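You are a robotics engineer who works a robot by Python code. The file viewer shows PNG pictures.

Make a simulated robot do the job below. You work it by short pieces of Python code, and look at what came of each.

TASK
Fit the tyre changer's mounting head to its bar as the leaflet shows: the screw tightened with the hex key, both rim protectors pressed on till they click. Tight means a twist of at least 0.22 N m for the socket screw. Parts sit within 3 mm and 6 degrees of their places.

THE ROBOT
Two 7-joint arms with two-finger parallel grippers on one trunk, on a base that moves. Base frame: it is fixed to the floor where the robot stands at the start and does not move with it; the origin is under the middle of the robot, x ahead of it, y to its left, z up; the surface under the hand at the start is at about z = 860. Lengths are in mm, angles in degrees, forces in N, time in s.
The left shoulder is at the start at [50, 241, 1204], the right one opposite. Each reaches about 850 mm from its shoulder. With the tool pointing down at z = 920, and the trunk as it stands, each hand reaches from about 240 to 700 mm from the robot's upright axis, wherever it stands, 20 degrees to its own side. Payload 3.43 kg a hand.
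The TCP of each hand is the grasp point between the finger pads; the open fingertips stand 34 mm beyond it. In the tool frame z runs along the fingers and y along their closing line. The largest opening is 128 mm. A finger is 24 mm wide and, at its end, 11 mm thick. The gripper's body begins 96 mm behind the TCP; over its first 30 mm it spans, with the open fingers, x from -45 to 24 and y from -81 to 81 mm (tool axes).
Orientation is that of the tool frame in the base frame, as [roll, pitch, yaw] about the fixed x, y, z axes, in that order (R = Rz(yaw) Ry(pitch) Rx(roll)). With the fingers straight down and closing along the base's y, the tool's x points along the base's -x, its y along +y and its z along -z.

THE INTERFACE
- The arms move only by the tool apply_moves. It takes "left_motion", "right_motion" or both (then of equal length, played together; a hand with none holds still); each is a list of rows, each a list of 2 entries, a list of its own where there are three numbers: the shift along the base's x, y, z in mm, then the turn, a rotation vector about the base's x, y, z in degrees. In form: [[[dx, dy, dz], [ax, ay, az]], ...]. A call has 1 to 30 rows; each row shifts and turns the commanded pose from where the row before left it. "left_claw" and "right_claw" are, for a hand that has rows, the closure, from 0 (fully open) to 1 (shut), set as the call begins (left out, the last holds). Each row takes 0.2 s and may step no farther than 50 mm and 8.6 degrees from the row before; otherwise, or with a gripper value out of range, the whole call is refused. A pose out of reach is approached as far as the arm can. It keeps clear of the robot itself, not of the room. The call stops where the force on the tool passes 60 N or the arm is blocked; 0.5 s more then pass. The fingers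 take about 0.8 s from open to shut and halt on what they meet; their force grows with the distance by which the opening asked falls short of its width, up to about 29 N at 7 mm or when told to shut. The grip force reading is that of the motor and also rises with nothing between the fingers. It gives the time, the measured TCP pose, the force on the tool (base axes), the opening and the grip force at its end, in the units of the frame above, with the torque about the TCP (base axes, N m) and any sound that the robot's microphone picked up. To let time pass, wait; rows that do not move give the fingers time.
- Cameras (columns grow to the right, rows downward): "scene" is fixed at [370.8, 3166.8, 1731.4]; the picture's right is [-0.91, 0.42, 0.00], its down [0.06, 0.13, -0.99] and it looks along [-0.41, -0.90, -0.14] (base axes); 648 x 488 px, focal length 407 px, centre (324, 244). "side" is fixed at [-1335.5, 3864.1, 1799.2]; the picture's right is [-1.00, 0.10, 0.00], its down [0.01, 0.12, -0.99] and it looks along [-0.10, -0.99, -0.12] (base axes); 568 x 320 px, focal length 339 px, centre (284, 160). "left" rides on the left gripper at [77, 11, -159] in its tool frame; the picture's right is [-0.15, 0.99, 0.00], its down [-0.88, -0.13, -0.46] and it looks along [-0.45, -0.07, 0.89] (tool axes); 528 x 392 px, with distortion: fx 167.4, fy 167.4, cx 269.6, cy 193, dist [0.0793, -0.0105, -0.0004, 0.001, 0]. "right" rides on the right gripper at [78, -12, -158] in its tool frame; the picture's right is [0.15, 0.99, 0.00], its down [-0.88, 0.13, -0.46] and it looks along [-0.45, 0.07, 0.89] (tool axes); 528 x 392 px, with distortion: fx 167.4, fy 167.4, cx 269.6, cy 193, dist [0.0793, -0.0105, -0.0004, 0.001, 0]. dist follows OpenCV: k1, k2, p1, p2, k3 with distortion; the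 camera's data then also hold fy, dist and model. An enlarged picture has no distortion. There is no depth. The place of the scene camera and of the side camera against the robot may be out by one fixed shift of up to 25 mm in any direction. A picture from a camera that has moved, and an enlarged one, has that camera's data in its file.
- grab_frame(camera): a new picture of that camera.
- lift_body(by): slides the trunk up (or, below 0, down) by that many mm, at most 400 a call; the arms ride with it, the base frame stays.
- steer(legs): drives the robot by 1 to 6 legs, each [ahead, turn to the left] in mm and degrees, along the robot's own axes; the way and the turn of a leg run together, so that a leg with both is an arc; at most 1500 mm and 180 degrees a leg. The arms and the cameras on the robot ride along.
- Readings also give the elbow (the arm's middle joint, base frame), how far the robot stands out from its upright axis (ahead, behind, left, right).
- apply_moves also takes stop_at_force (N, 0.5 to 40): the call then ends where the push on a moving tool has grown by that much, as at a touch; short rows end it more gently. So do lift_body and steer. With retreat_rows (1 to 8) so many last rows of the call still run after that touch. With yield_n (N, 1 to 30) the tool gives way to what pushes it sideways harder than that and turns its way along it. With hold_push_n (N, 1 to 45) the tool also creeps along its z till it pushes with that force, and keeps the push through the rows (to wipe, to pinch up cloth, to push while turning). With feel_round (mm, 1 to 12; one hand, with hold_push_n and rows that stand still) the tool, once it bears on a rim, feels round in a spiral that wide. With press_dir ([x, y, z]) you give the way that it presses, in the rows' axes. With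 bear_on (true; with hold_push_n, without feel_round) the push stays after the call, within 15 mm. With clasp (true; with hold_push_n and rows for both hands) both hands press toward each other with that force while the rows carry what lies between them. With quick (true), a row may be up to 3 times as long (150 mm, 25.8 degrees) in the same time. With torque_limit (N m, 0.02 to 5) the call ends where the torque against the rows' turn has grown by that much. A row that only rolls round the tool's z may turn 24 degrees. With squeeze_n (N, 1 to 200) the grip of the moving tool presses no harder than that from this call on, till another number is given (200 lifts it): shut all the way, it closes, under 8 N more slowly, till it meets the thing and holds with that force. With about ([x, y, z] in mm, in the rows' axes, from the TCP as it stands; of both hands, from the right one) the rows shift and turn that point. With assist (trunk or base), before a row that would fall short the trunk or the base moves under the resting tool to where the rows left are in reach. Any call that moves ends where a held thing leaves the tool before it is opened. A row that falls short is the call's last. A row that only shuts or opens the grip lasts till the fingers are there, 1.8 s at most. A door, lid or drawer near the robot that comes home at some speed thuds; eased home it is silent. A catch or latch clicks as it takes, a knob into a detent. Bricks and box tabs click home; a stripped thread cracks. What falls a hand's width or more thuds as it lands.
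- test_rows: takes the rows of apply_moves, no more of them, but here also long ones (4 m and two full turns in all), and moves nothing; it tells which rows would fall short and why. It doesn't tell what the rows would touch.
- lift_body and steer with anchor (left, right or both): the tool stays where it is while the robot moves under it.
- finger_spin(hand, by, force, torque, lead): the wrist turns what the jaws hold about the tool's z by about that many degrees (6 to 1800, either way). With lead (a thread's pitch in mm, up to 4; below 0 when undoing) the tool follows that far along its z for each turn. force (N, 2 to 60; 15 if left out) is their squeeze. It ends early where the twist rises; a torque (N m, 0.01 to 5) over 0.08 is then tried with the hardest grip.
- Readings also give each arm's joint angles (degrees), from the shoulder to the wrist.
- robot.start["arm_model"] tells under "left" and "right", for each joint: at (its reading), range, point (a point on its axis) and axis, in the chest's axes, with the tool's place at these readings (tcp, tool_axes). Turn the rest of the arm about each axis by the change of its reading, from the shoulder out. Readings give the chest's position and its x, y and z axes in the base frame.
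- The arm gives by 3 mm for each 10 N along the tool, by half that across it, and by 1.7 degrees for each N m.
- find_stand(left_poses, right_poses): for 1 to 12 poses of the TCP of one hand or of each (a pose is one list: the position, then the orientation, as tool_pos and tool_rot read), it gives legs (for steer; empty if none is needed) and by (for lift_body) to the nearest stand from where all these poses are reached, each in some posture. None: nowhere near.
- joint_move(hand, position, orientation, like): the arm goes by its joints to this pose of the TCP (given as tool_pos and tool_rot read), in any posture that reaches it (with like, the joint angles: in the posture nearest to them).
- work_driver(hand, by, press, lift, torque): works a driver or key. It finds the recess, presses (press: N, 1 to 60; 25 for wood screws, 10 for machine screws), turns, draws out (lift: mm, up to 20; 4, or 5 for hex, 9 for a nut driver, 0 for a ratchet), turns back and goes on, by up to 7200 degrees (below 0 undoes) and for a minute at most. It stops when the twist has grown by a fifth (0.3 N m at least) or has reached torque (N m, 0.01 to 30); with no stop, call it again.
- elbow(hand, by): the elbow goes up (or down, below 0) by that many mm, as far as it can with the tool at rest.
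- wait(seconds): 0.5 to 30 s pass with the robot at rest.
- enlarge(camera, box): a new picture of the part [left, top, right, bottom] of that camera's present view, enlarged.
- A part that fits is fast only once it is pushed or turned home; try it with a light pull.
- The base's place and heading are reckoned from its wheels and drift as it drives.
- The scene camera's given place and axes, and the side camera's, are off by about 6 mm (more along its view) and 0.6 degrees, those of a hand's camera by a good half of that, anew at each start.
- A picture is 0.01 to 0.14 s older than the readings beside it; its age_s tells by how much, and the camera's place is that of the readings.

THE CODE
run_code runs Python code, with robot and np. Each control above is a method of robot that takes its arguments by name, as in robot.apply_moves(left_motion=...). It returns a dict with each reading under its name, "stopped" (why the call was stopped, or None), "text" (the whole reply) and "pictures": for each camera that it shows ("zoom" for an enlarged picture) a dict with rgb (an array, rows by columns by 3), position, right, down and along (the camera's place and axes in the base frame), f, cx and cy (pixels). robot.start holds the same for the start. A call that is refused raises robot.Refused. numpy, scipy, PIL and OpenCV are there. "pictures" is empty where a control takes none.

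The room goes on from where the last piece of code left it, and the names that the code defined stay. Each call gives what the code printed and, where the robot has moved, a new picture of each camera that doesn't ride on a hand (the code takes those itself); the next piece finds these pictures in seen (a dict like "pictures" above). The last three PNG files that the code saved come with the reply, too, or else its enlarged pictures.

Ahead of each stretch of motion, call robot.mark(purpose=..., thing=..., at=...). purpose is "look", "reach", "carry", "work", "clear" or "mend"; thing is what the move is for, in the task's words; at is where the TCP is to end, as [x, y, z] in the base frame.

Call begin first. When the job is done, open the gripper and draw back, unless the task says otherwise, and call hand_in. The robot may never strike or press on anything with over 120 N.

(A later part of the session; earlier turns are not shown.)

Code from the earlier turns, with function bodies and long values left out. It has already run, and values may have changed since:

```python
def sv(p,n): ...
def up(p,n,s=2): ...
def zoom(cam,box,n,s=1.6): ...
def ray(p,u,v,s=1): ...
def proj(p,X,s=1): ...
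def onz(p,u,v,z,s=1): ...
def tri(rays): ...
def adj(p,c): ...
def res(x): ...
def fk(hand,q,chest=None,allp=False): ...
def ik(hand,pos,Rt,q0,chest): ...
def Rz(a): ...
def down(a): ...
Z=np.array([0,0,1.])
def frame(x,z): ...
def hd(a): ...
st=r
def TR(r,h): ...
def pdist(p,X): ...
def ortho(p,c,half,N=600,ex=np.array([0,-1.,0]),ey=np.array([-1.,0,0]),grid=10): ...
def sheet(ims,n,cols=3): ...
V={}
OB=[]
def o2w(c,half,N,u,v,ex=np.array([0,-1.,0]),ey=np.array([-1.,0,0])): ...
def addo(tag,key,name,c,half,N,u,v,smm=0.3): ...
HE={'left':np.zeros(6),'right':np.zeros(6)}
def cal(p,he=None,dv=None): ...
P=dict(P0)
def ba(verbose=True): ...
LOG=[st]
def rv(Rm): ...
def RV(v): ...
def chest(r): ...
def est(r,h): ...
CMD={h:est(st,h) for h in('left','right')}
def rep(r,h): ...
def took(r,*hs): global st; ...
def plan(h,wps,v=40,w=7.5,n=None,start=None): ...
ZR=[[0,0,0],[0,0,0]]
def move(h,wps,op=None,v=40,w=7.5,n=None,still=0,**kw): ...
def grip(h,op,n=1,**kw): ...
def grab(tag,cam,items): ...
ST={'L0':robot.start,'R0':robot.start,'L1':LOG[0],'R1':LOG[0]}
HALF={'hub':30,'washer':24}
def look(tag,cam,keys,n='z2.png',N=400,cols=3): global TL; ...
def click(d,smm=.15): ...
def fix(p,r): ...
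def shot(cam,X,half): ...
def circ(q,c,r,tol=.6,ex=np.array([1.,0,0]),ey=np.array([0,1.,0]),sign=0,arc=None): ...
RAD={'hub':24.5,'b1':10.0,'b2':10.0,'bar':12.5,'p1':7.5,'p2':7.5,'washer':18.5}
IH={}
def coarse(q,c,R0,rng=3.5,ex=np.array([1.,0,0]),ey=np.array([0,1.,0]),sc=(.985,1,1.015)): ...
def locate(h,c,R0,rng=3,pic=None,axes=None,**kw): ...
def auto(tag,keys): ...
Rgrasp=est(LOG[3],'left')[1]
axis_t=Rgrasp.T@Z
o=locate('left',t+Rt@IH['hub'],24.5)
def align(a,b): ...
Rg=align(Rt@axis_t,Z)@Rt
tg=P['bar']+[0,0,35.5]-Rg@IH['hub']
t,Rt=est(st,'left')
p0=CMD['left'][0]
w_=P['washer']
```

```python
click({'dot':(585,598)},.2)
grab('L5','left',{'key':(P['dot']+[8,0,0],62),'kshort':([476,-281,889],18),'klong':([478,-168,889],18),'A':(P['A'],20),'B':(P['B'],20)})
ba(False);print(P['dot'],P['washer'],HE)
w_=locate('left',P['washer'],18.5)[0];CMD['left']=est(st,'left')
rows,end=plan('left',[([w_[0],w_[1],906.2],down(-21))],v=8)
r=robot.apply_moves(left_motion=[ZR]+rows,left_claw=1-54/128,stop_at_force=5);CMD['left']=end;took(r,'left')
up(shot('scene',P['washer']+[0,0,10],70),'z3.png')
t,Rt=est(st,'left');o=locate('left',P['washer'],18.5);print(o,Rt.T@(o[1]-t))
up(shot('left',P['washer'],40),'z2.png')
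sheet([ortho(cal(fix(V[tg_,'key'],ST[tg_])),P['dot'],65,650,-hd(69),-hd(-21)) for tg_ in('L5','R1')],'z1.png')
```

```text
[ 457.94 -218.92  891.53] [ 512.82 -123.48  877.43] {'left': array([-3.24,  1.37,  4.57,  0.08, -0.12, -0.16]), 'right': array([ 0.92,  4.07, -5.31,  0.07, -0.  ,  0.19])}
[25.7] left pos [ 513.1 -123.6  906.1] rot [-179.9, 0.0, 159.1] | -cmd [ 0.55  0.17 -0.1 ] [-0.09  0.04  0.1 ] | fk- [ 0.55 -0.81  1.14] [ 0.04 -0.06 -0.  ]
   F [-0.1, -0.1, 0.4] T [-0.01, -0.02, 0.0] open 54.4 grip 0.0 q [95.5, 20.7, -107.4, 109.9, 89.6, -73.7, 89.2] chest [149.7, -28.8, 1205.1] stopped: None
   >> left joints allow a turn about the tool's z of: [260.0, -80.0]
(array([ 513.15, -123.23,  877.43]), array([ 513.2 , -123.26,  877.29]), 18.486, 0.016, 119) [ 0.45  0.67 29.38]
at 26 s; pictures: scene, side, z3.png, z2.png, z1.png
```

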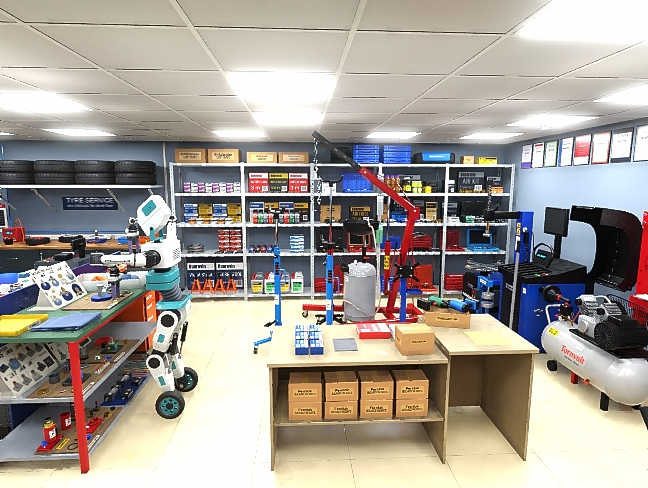

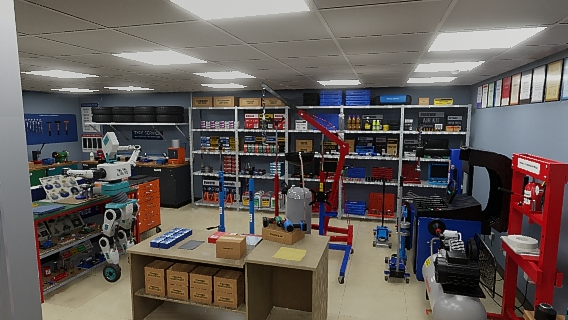

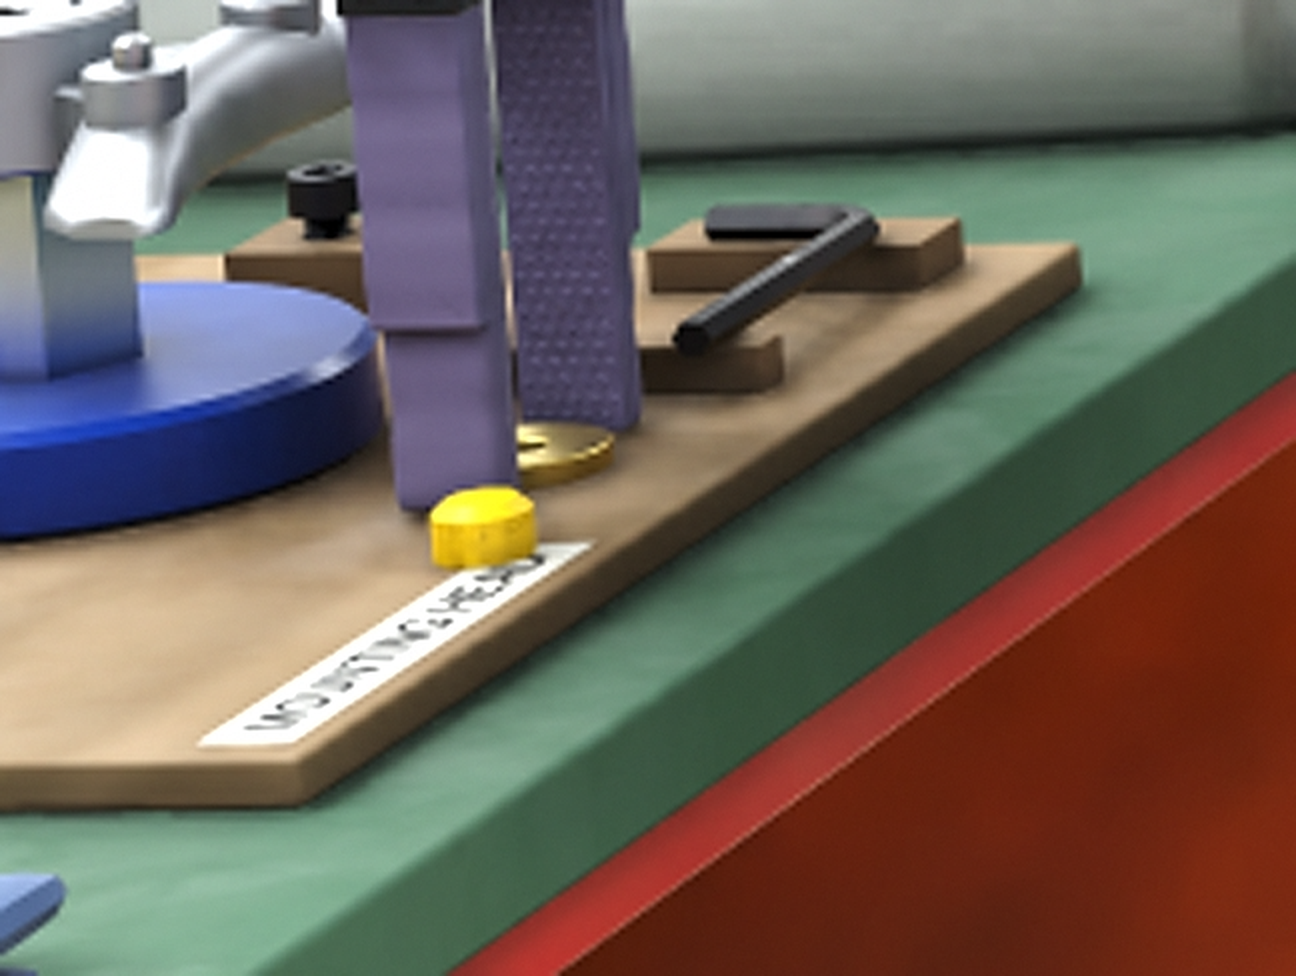

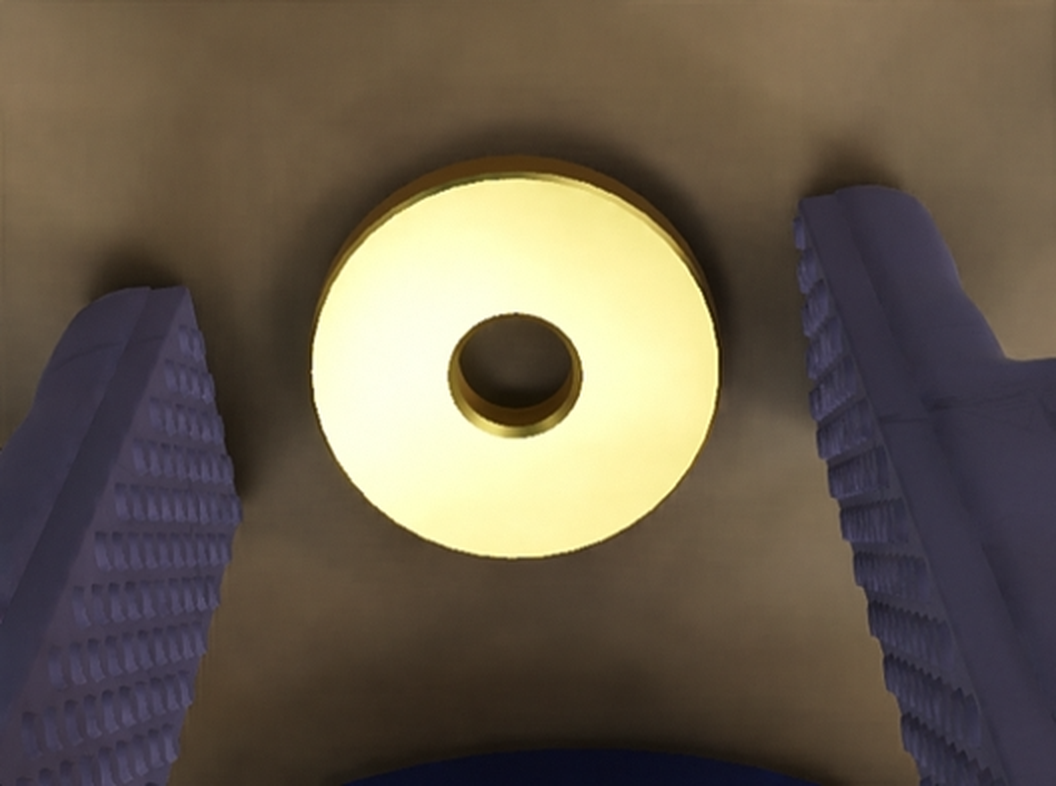

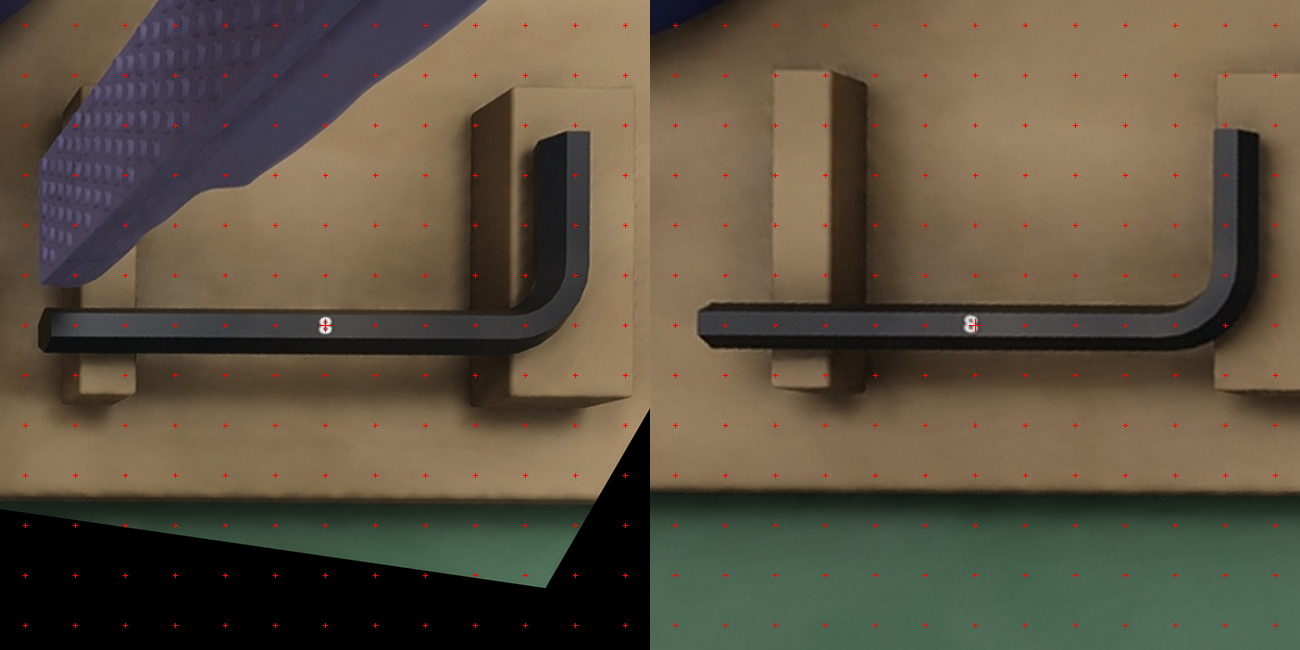

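```python
r=grip('left',0)
t,Rt=est(st,'left');o=locate('left',P['washer'],18.5);IH['washer']=Rt.T@(o[1]-t);print(o,IH['washer'])
assert 33<r['left_opening']<40
CMD['left']=(t,Rt);Rg=Rt
tg=np.array([613.55,-172.4,981.2+6+10])-Rg@IH['washer']
robot.mark(purpose='carry',thing='washer',at=(tg-[0,0,10]).tolist())
r=move('left',[(t+[0,0,90],None),(np.r_[(t*.65+tg*.35)[:2],1036],None),(tg,None)],v=30)
t,Rt=est(st,'left');o=locate('left',t+Rt@IH['washer'],18.5);IH['washer']=Rt.T@(o[1]-t);print(o,IH['washer'])
for k in('H','B1','B2'):print(k,P[k],locate('left',P[k],RAD[k]))
up(shot('left',P['H'],45),'z2.png');up(shot('scene',P['bar'],110),'z3.png')
```

```text
[27.1] left pos [ 513.  -123.6  906. ] rot [-179.8, 0.0, 159.1] | -cmd [ 0.45  0.17 -0.2 ] [-0.19  0.07  0.1 ] | fk- [ 0.19 -0.63  0.7 ] [ 0.17 -0.   -0.  ]
   F [0.4, 0.1, -0.5] T [0.03, 0.03, -0.03] open 36.0 grip 28.7 q [95.4, 20.7, -107.4, 109.9, 89.6, -73.7, 89.2] chest [149.7, -28.8, 1205.1] stopped: None
   >> left joints allow a turn about the tool's z of: [260.0, -80.0]
(array([ 512.53, -123.78,  877.43]), array([ 512.65, -123.85,  877.08]), 18.465, 0.016, 112) [ 0.42 -0.03 29.27]
[29.6] left pos [ 614.4 -173.5 1027.5] rot [-179.9, 0.0, 159.0] | -cmd [ 0.41 -1.03  1.03] [ 0.01 -0.03 -0.1 ] | fk- [ 0.12 -1.02  1.33] [-0.02 -0.13  0.04]
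   F [-0.4, 0.4, -0.7] T [0.0, -0.06, 0.01] open 36.0 grip 28.5 q [104.2, 15.0, -98.9, 82.5, 104.2, -86.7, 66.7] chest [149.7, -28.8, 1204.3] stopped: None
   >> left joints allow a turn about the tool's z of: [240.0, -110.0]
(array([ 614.14, -173.98,  998.89]), array([ 614.05, -173.92,  999.16]), 18.527, 0.016, 113) [ 0.44 -0.02 29.  ]
H [ 613.84 -172.87  981.29] (array([ 614.14, -172.94,  981.29]), array([ 613.46, -172.54,  983.42]), 24.762, 0.044, 76)
B1 [ 585.85 -120.92  975.58] (array([ 586.22, -120.55,  975.58]), array([ 585.94, -120.66,  977.17]), 10.077, 0.017, 120)
B2 [ 561.53 -183.62  975.82] (array([ 561.42, -183.78,  975.82]), array([ 561.36, -183.53,  976.89]), 10.052, 0.021, 120)
at 30 s; pictures: scene, side, z2.png, z3.png
```

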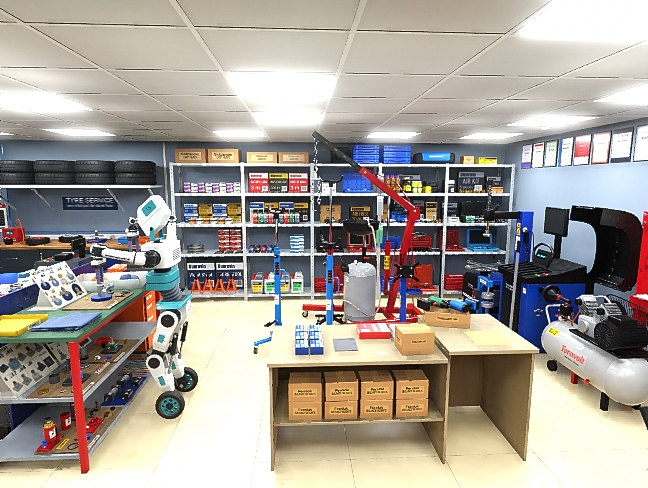

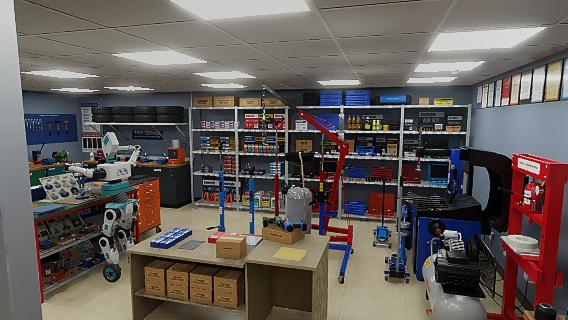

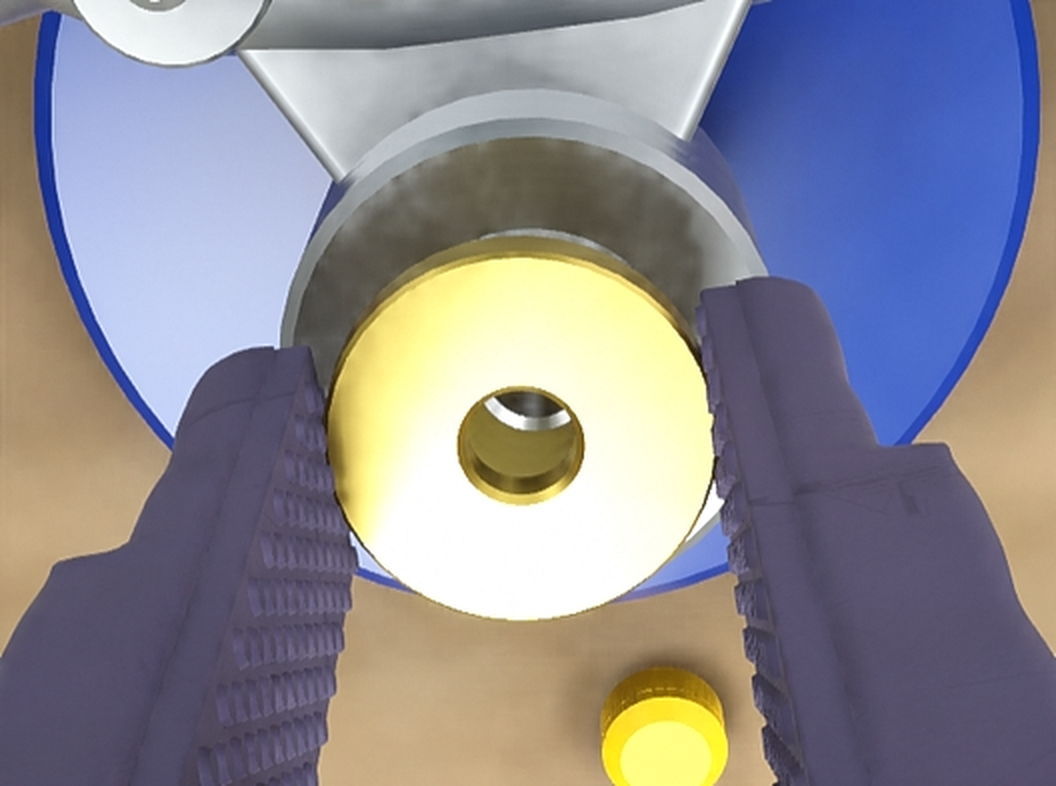

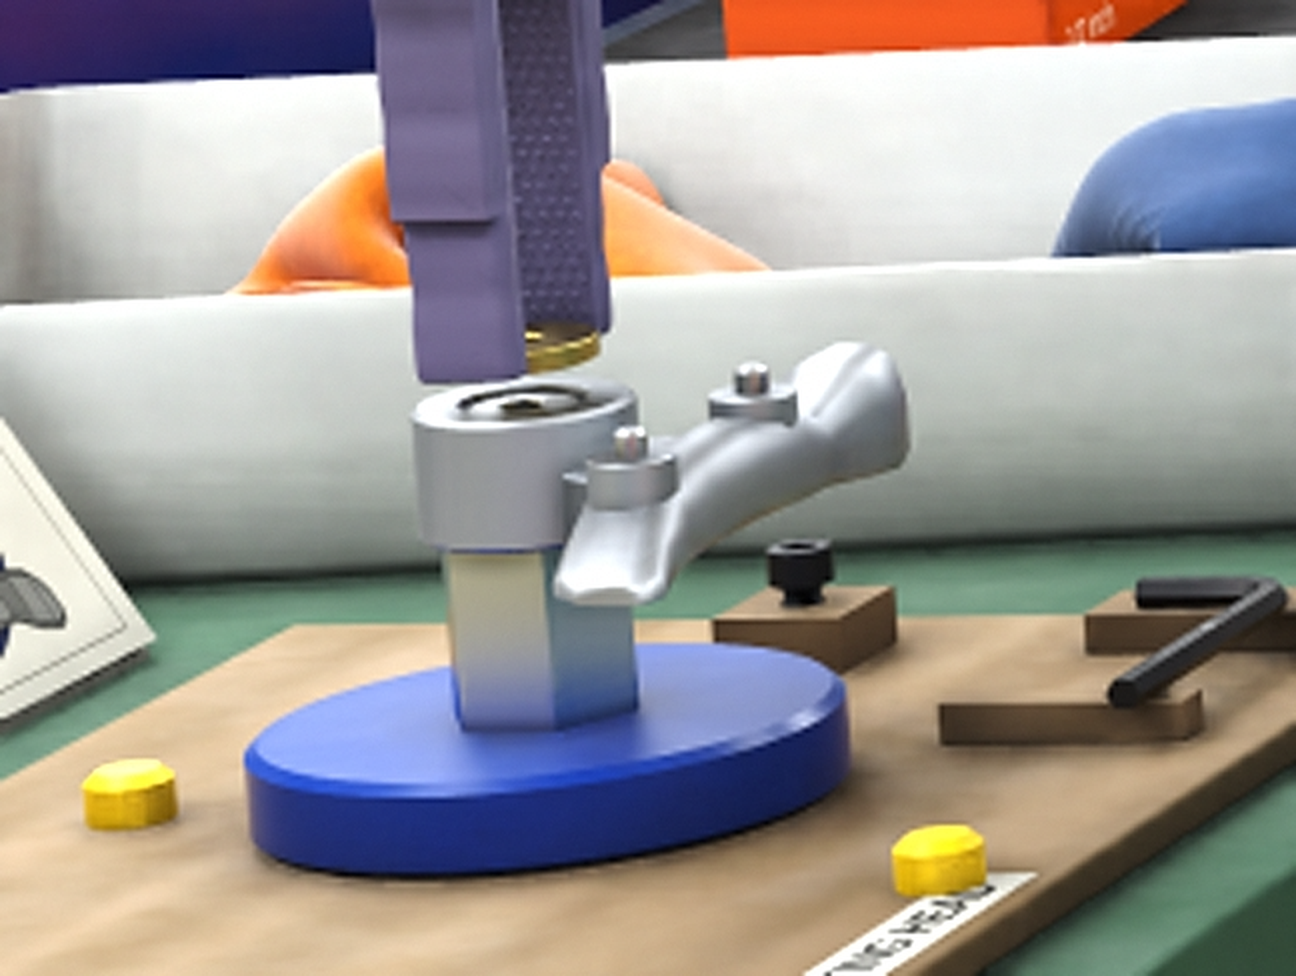

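```python
CMD['left']=(t,Rt)
r=move('left',[(t+[-.45,1.45,-6],None),(t+[-.45,1.45,-11.8],None)],v=3,stop_at_force=4,still=2)
t,Rt=est(st,'left');o=locate('left',t+Rt@IH['washer'],18.5);print(o,Rt.T@(o[1]-t))
for k in('H','B1','B2'):print(k,P[k],locate('left',P[k]+[0,0,1],RAD[k]))
z=shot('left',P['H'],30);up(z,'z2.png');z=shot('left',P['H'],12);sheet([ortho(cal(z),[613.6,-172.4,981.2],10,700,grid=2)],'z3.png')
```

```text
[31.2] left pos [ 613.6 -171.9 1016.8] rot [-179.9, 0.1, 159.0] | -cmd [-0.41  0.66  0.44] [-0.02 -0.03 -0.02] | fk- [0.05 0.31 0.73] [ 0.05 -0.05  0.11]
   F [-0.7, 0.5, 2.1] T [0.01, 0.02, -0.02] open 36.0 grip 29.0 q [103.2, 15.6, -99.4, 83.7, 103.2, -85.7, 67.3] chest [149.6, -28.8, 1204.4] stopped: None
   >> left joints allow a turn about the tool's z of: [240.0, -110.0]
(array([ 613.4 , -171.69,  988.16]), array([ 612.91, -171.4 ,  989.53]), 18.64, 0.03, 104) [ 0.84  0.1  27.63]
H [ 613.84 -172.87  981.29] (array([ 614.24, -172.66,  982.29]), array([ 614.35, -172.73,  981.96]), 24.458, 0.024, 92)
B1 [ 585.85 -120.92  975.58] (array([ 586.67, -120.69,  976.58]), array([ 586.65, -120.7 ,  976.66]), 10.004, 0.01, 120)
B2 [ 561.53 -183.62  975.82] (array([ 562.03, -183.52,  976.82]), array([ 562.03, -183.52,  976.81]), 9.999, 0.01, 120)
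at 31 s; pictures: scene, side, z2.png, z3.png
```

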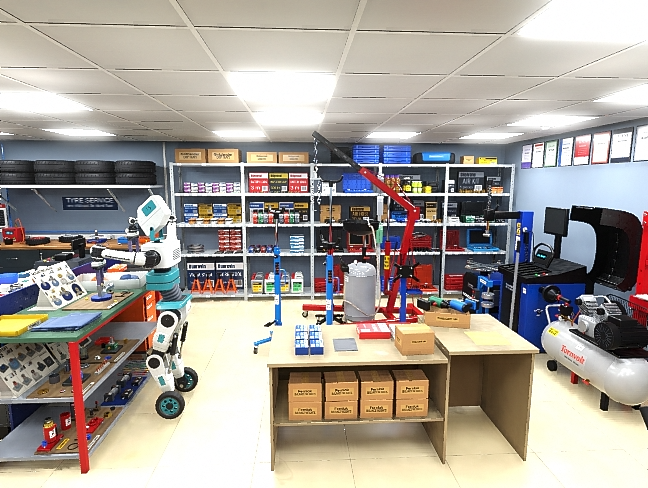

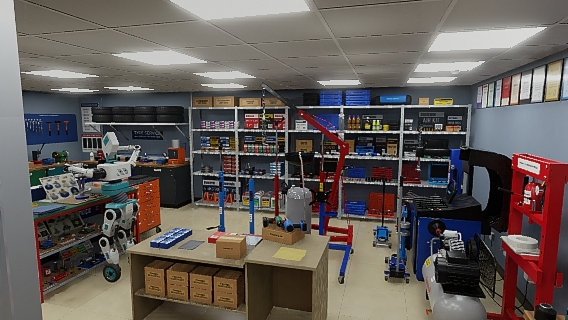

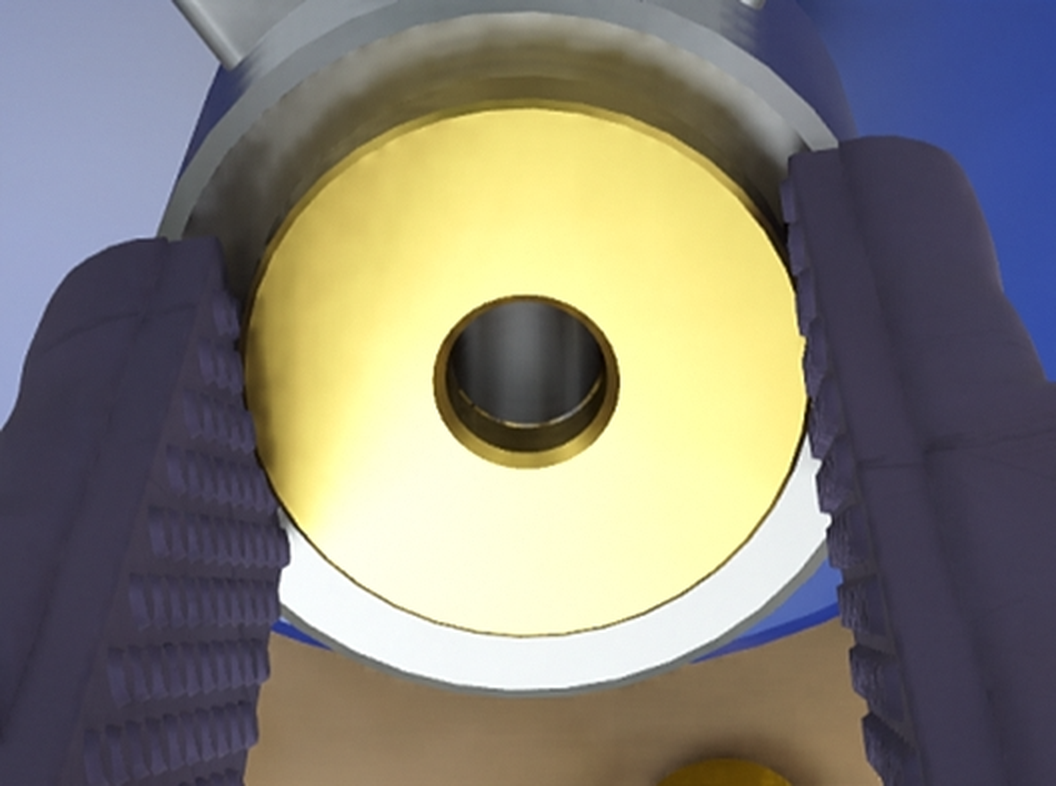

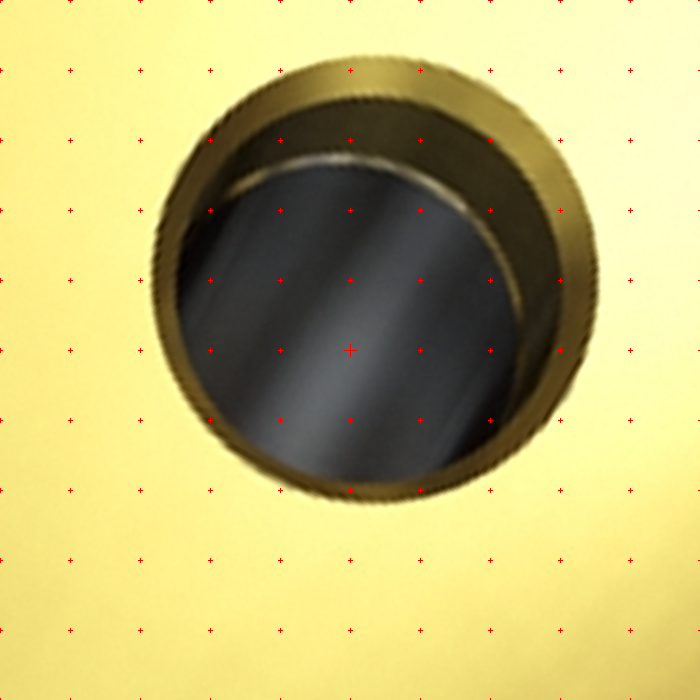

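```python
r=move('left',[(CMD['left'][0]+[.55,-.3,.4],None)],v=3,still=1)
t,Rt=est(st,'left');o=locate('left',t+Rt@IH['washer'],18.5);print(o,Rt.T@(o[1]-t),t+Rt@IH['washer'])
for k in('H','B1','B2'):print(k,P[k],locate('left',P[k]+[0,0,1],RAD[k]))
z=shot('left',P['H'],12);sheet([ortho(cal(z),[613.6,-172.4,981.2],10,700,grid=2)],'z3.png')
```

```text
[31.7] left pos [ 613.6 -171.9 1016.8] rot [-179.8, 0.1, 159.0] | -cmd [-0.96  0.96  0.04] [-0.12  0.01 -0.02] | fk- [-0.51 -0.18  0.63] [ 0.17 -0.09  0.01]
   F [0.0, 0.9, 3.3] T [0.01, -0.04, 0.0] open 36.0 grip 29.1 q [103.2, 15.5, -99.4, 83.7, 103.2, -85.7, 67.3] chest [149.6, -28.7, 1204.4] stopped: None
   >> left joints allow a turn about the tool's z of: [240.0, -110.0]
(array([ 612.95, -171.91,  988.11]), array([ 612.96, -171.92,  988.08]), 18.497, 0.014, 112) [ 0.45 -0.02 29.03] [ 612.96 -171.92  988.11]
H [ 613.84 -172.87  981.29] (array([ 613.93, -172.92,  982.29]), array([ 614.07, -173.  ,  981.89]), 24.448, 0.02, 91)
B1 [ 585.85 -120.92  975.58] (array([ 586.42, -120.94,  976.58]), array([ 586.42, -120.94,  976.58]), 10.0, 0.012, 120)
B2 [ 561.53 -183.62  975.82] (array([ 561.74, -183.73,  976.82]), array([ 561.74, -183.74,  976.78]), 9.998, 0.009, 120)
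at 32 s; pictures: scene, side, z3.png
```

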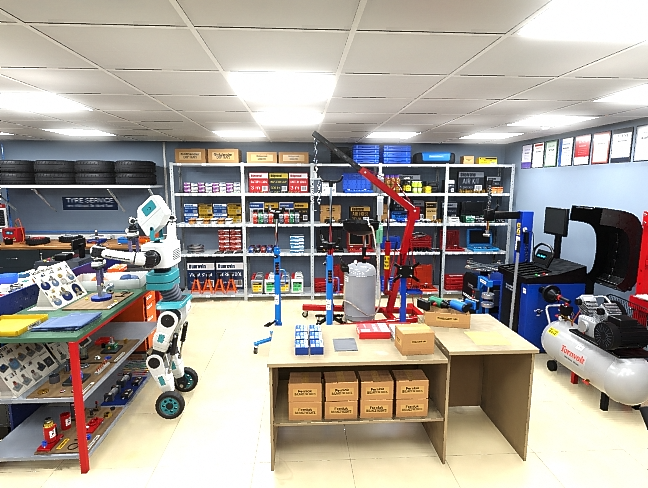

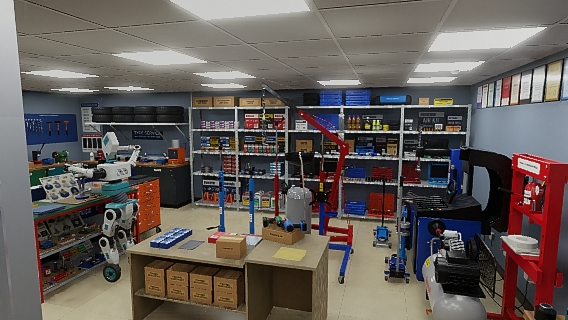

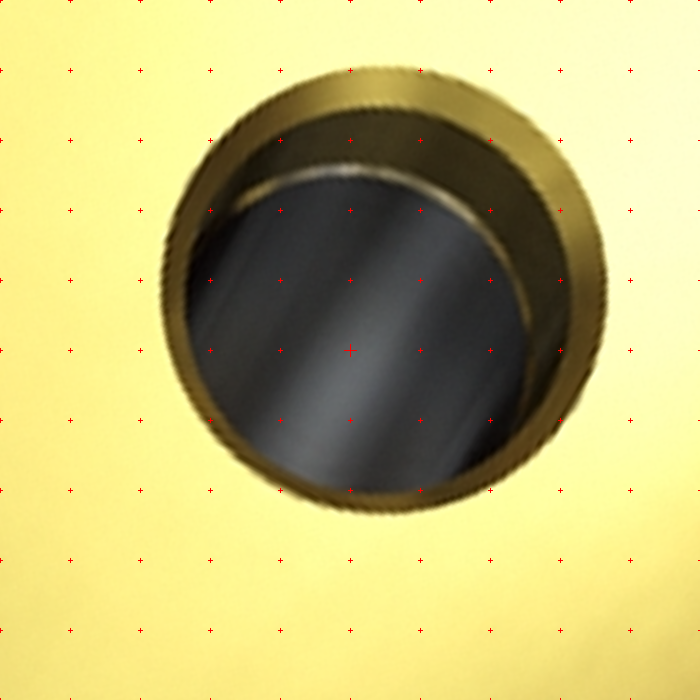

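```python
r=move('left',[(CMD['left'][0]+[.2,-.2,1.2],None)],v=3,still=2)
def wcheck():
    t,Rt=est(st,'left');o=locate('left',t+Rt@IH['washer'],18.5);print(o,Rt.T@(o[1]-t),t+Rt@IH['washer'])
    for k in('H','B1','B2'):print(k,locate('left',P[k]+[0,0,.8],RAD[k]))
    z=shot('left',P['H'],12);sheet([ortho(cal(z),[613.6,-172.4,981.2],10,700,grid=2)],'z3.png')
wcheck()
```

```text
[32.4] left pos [ 613.9 -170.9 1017.6] rot [-179.9, 0.0, 159.0] | -cmd [-0.86  2.16 -0.36] [ 0.01  0.06 -0.02] | fk- [-0.33 -1.87  0.63] [-0.01 -0.07 -0.01]
   F [-0.9, -0.1, 0.4] T [0.01, -0.02, 0.02] open 36.0 grip 28.3 q [103.2, 15.4, -99.3, 83.4, 103.3, -85.8, 67.1] chest [149.6, -28.7, 1204.3] stopped: None
   >> left joints allow a turn about the tool's z of: [240.0, -110.0]
(array([ 613.28, -171.77,  988.91]), array([ 613.32, -171.79,  988.81]), 18.49, 0.016, 115) [ 0.42 -0.06 29.11] [ 613.31 -171.74  988.91]
H (array([ 613.73, -172.62,  982.09]), array([ 613.37, -172.4 ,  983.17]), 24.64, 0.028, 89)
B1 (array([ 586.08, -120.44,  976.38]), array([ 585.86, -120.52,  977.56]), 10.06, 0.015, 120)
B2 (array([ 561.24, -183.34,  976.62]), array([ 561.23, -183.3 ,  976.79]), 10.009, 0.014, 120)
at 32 s; pictures: scene, side, z3.png
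```

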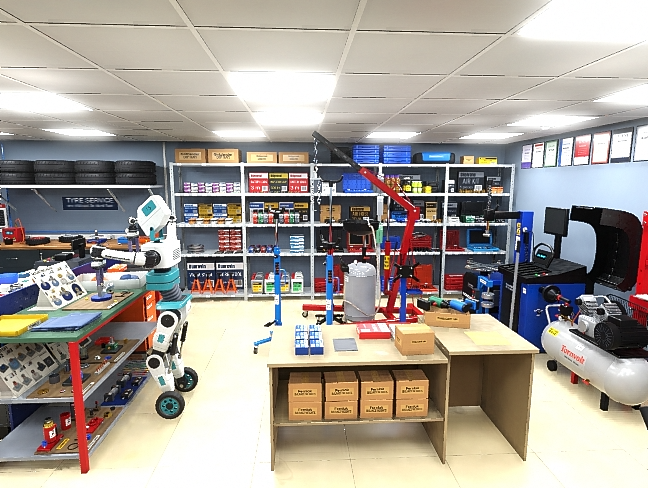

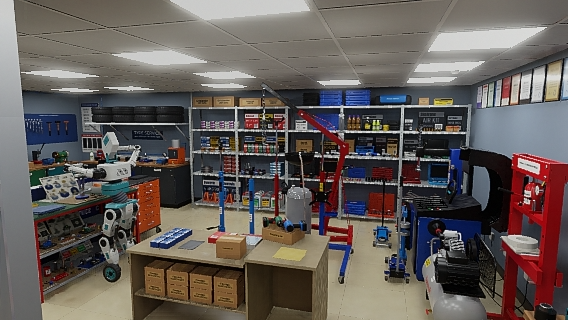

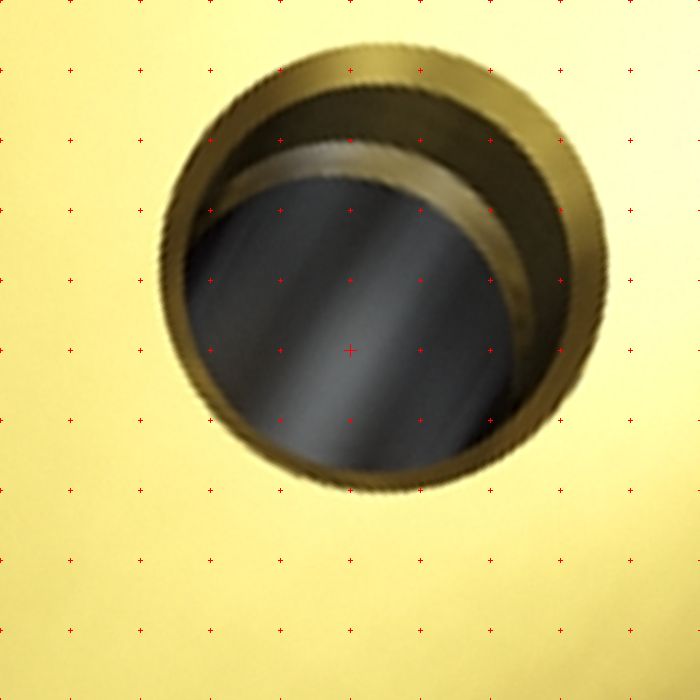

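```python
park=P['bar']+230*hd(69)+30*hd(-21);park[2]=1020
robot.mark(purpose='clear',thing='washer',at=park.tolist())
r=move('left',[(CMD['left'][0]+[.3,-.25,-.2],None)],op=54,still=2)
t,Rt=est(st,'left');P['W']=t+Rt@IH['washer'];RAD['W']=18.5;HALF['W']=30
for k in('W','H','B1','B2'):print(k,locate('left',P[k]+[0,0,.5*(k!='W')],RAD[k]))
p0=CMD['left'][0]
r=move('left',[(p0+[0,0,22],None),(p0*.7+park*.3+[0,0,30],None),(park,down(-21))],v=35)
look('L6','left',['W','B1','B2','p1','p2','screw','D','B'])
ch=chest(st);q0=np.array(st['right_joint angles']);hov=np.r_[P['screw'][:2],1010]
q1,e=ik('right',hov,down(-21),[89,28,-92,92,-90,82,-116],ch);print(q1,e)
for s in np.linspace(0,1,9):
    p,Rm,pts=fk('right',q0+(q1-q0)*s,ch,True);print(p,Rm[:,2],pts[3])
CMD['right']=est(st,'right')
rows,_=plan('right',[(hov,down(-21)),(hov-[0,0,85],None)]);print(robot.test_rows(right_motion=rows)['text'])
```

```text
[33.6] left pos [ 613.9 -170.9 1017.7] rot [-179.9, 0.0, 159.0] | -cmd [-1.16  2.41 -0.06] [ 0.01  0.06 -0.02] | fk- [ 0.24 -1.38  0.58] [-0.03 -0.06  0.09]
   F [0.3, -1.1, 0.4] T [0.01, -0.02, 0.0] open 53.9 grip 0.0 q [103.2, 15.5, -99.3, 83.4, 103.3, -85.8, 67.1] chest [149.7, -28.8, 1204.3] stopped: None
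   >> left joints allow a turn about the tool's z of: [240.0, -110.0]
W (array([ 613.34, -171.17,  988.99]), array([ 613.17, -171.07,  989.48]), 18.55, 0.042, 120)
H (array([ 614.08, -172.29,  981.79]), array([ 613.66, -172.03,  983.04]), 24.661, 0.044, 99)
B1 (array([ 586.14, -119.99,  976.08]), array([ 585.95, -120.06,  977.11]), 10.053, 0.017, 120)
B2 (array([ 561.4 , -183.  ,  976.32]), array([ 561.36, -182.81,  977.08]), 10.039, 0.018, 110)
[36.6] left pos [ 722.4   31.4 1018.4] rot [-179.9, 0.0, 159.0] | -cmd [-1.49 -0.17 -1.6 ] [-0.09  0.04  0.  ] | fk- [1.08 0.67 1.04] [ 0.06 -0.14  0.06]
   F [-0.4, 0.7, 0.4] T [-0.01, -0.04, -0.01] open 53.9 grip 0.0 q [103.9, 46.3, -101.1, 88.7, 99.5, -89.2, 42.1] chest [149.7, -28.8, 1205.1] stopped: None
   >> left joints allow a turn about the tool's z of: [210.0, -130.0]
['W', 'B1', 'B2', 'p1', 'p2', 'screw', 'D', 'B']
cam in tool [  78.02   12.6  -158.87] [ 0.08  0.14 -0.23]
[  95.74   27.49  -90.46   90.82  -84.87   92.12 -117.23] 0.0013695118488395348
[ 375.95 -484.01 1186.03] [ 0.  0. -1.] [  75.98 -505.37 1406.59]
[ 342.38 -545.52 1168.22] [ 0.12  0.1  -0.99] [  19.28 -529.29 1353.82]
[ 329.29 -572.21 1122.86] [ 0.21  0.23 -0.95] [  -5.32 -549.21 1286.17]
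[ 348.1  -563.66 1068.94] [ 0.25  0.36 -0.9 ] [   6.18 -564.78 1218.4 ]
[ 393.07 -524.27 1025.46] [ 0.23  0.47 -0.85] [  50.57 -574.22 1165.32]
[ 447.72 -463.67 1001.64] [ 0.15  0.52 -0.84] [ 118.28 -574.57 1138.25]
[ 496.2  -396.4   995.15] [ 0.05  0.47 -0.88] [ 195.68 -562.53 1142.61]
[ 532.3  -339.48  998.69] [-0.02  0.29 -0.96] [ 268.3  -535.43 1176.82]
[ 560.67 -307.31 1010.  ] [ 0.  0. -1.] [ 323.86 -492.08 1233.13]
right hand would fall short: row 7, 8, 9, 11, 12 (row 7: joint 1, 2 at its end (1 is at the shoulder); short by 19.0 mm and 0.0 degrees; another posture of the arm reaches the last pose; with assist the robot looks for a place from which the rows are in reach)
at 37 s; pictures: scene, side, z2.png, z1.png
```

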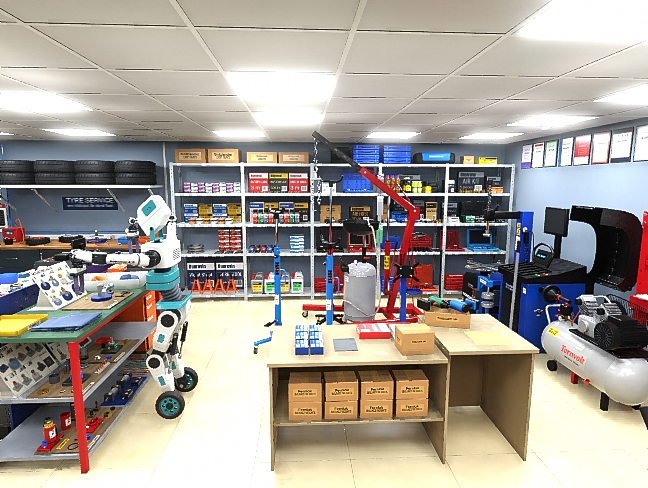

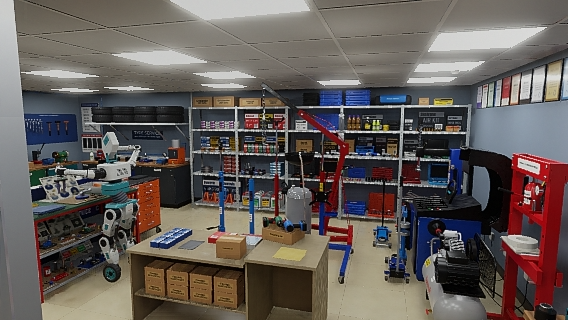

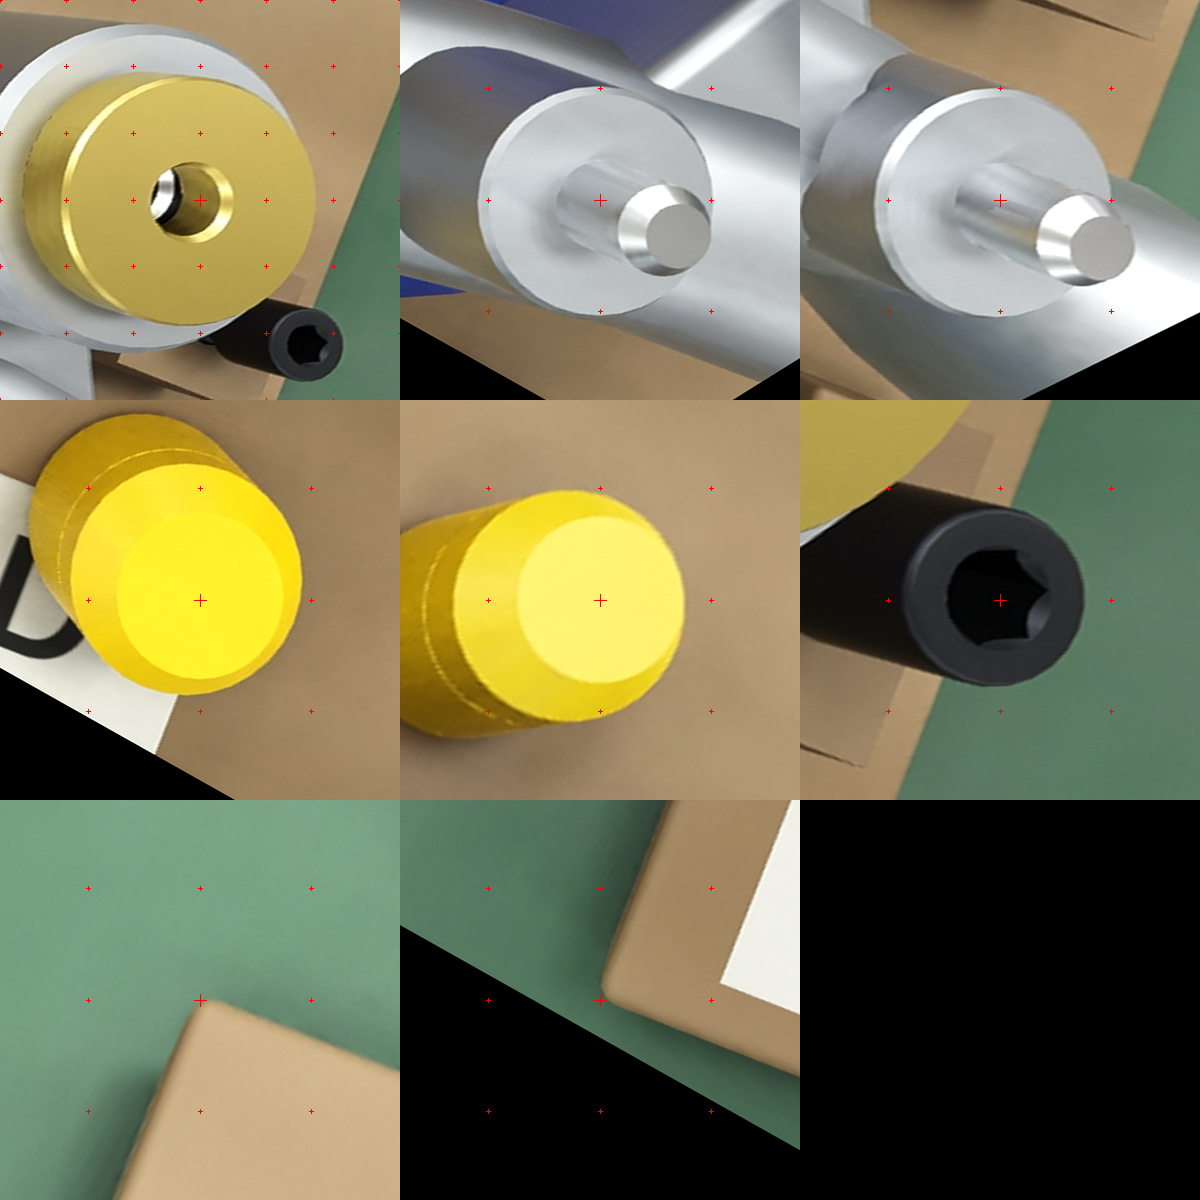

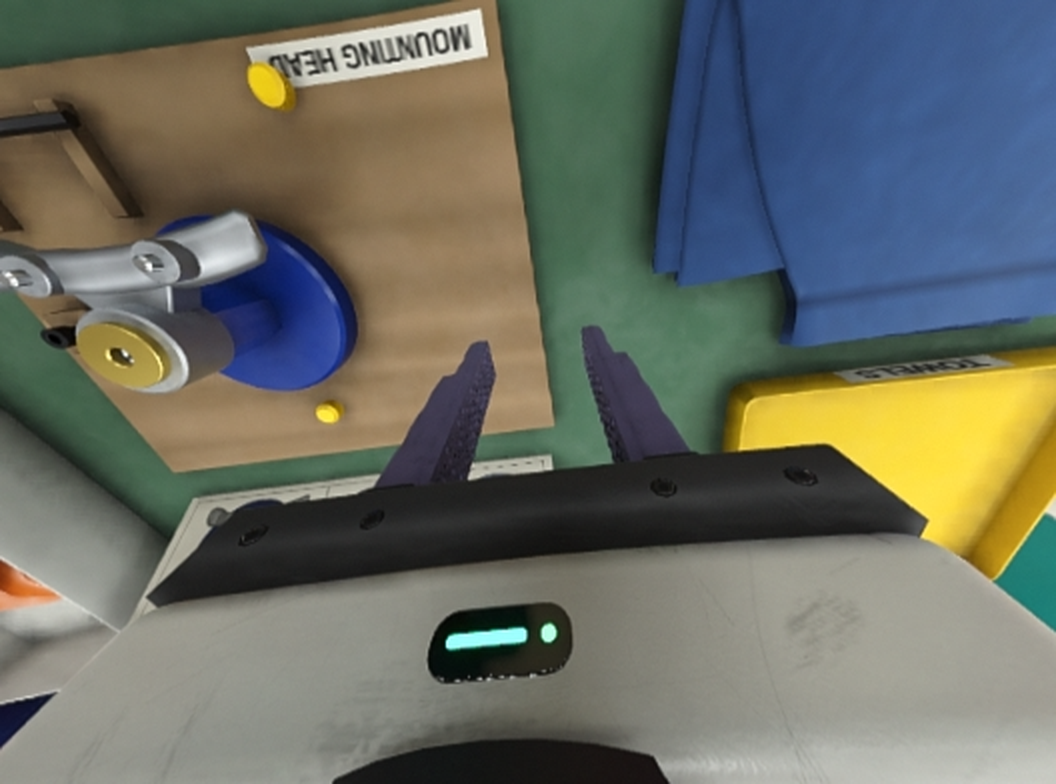

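```python
auto('L6',['p1','p2']);click({'screw':(998,599),'D':(205,996),'B':(599,998)},.25);ba(False);print(P['screw'],HE)
hov=np.r_[P['screw'][:2],1070]
q1,e=ik('right',hov,down(-21),[92,28,-85,92,-90,92,-116],ch)
robot.mark(purpose='reach',thing='socket screw',at=[hov[0],hov[1],928.5])
r=robot.joint_move(hand='right',position=hov.tolist(),orientation=[180,0,159],like=q1.tolist());CMD['right']=(hov,down(-21));took(r,'right')
look('R2','right',['W','B1','B2','p1','p2','screw','dot','A','C'])
auto('R2',['p1','p2'])
```

```text
L6 p1 [ 0.38 -0.01  0.  ] [0.4  0.01 0.04] (7.501, 0.011, 120)
L6 p2 [ 0.04 -0.06  0.  ] [0.02 0.04 0.1 ] (7.503, 0.016, 111)
[ 560.59 -307.32  903.53] {'left': array([-3.27,  1.41,  4.53,  0.09, -0.11, -0.14]), 'right': array([ 0.91,  4.08, -5.33,  0.07,  0.  ,  0.19])}
[40.9] right pos [ 562.  -308.7 1071. ] rot [179.8, -0.1, 158.9] | -cmd [ 1.41 -1.38  1.  ] [ 0.22  0.02 -0.1 ] | fk- [-1.54  0.73 -0.33] [0.04 0.02 0.13]
   F [0.8, -0.7, 0.3] T [-0.01, 0.02, 0.01] open 128.1 grip 0.1 q [97.6, 26.4, -82.2, 88.1, -83.2, 101.2, -117.8] chest [149.7, -28.9, 1204.8] stopped: None
['W', 'B1', 'B2', 'p1', 'p2', 'screw', 'dot', 'A', 'C']
cam in tool [  80.3   -11.91 -157.34] [-0.03  0.15 -0.03]
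R2 p1 [0.64 0.23 0.  ] [ 0.61 -0.01  0.36] (7.508, 0.015, 120)
R2 p2 [-2.88 -2.81  0.  ] [-6.66 -4.18  5.85] (7.628, 0.046, 70)
at 41 s; pictures: scene, side, z2.png, z1.png
```

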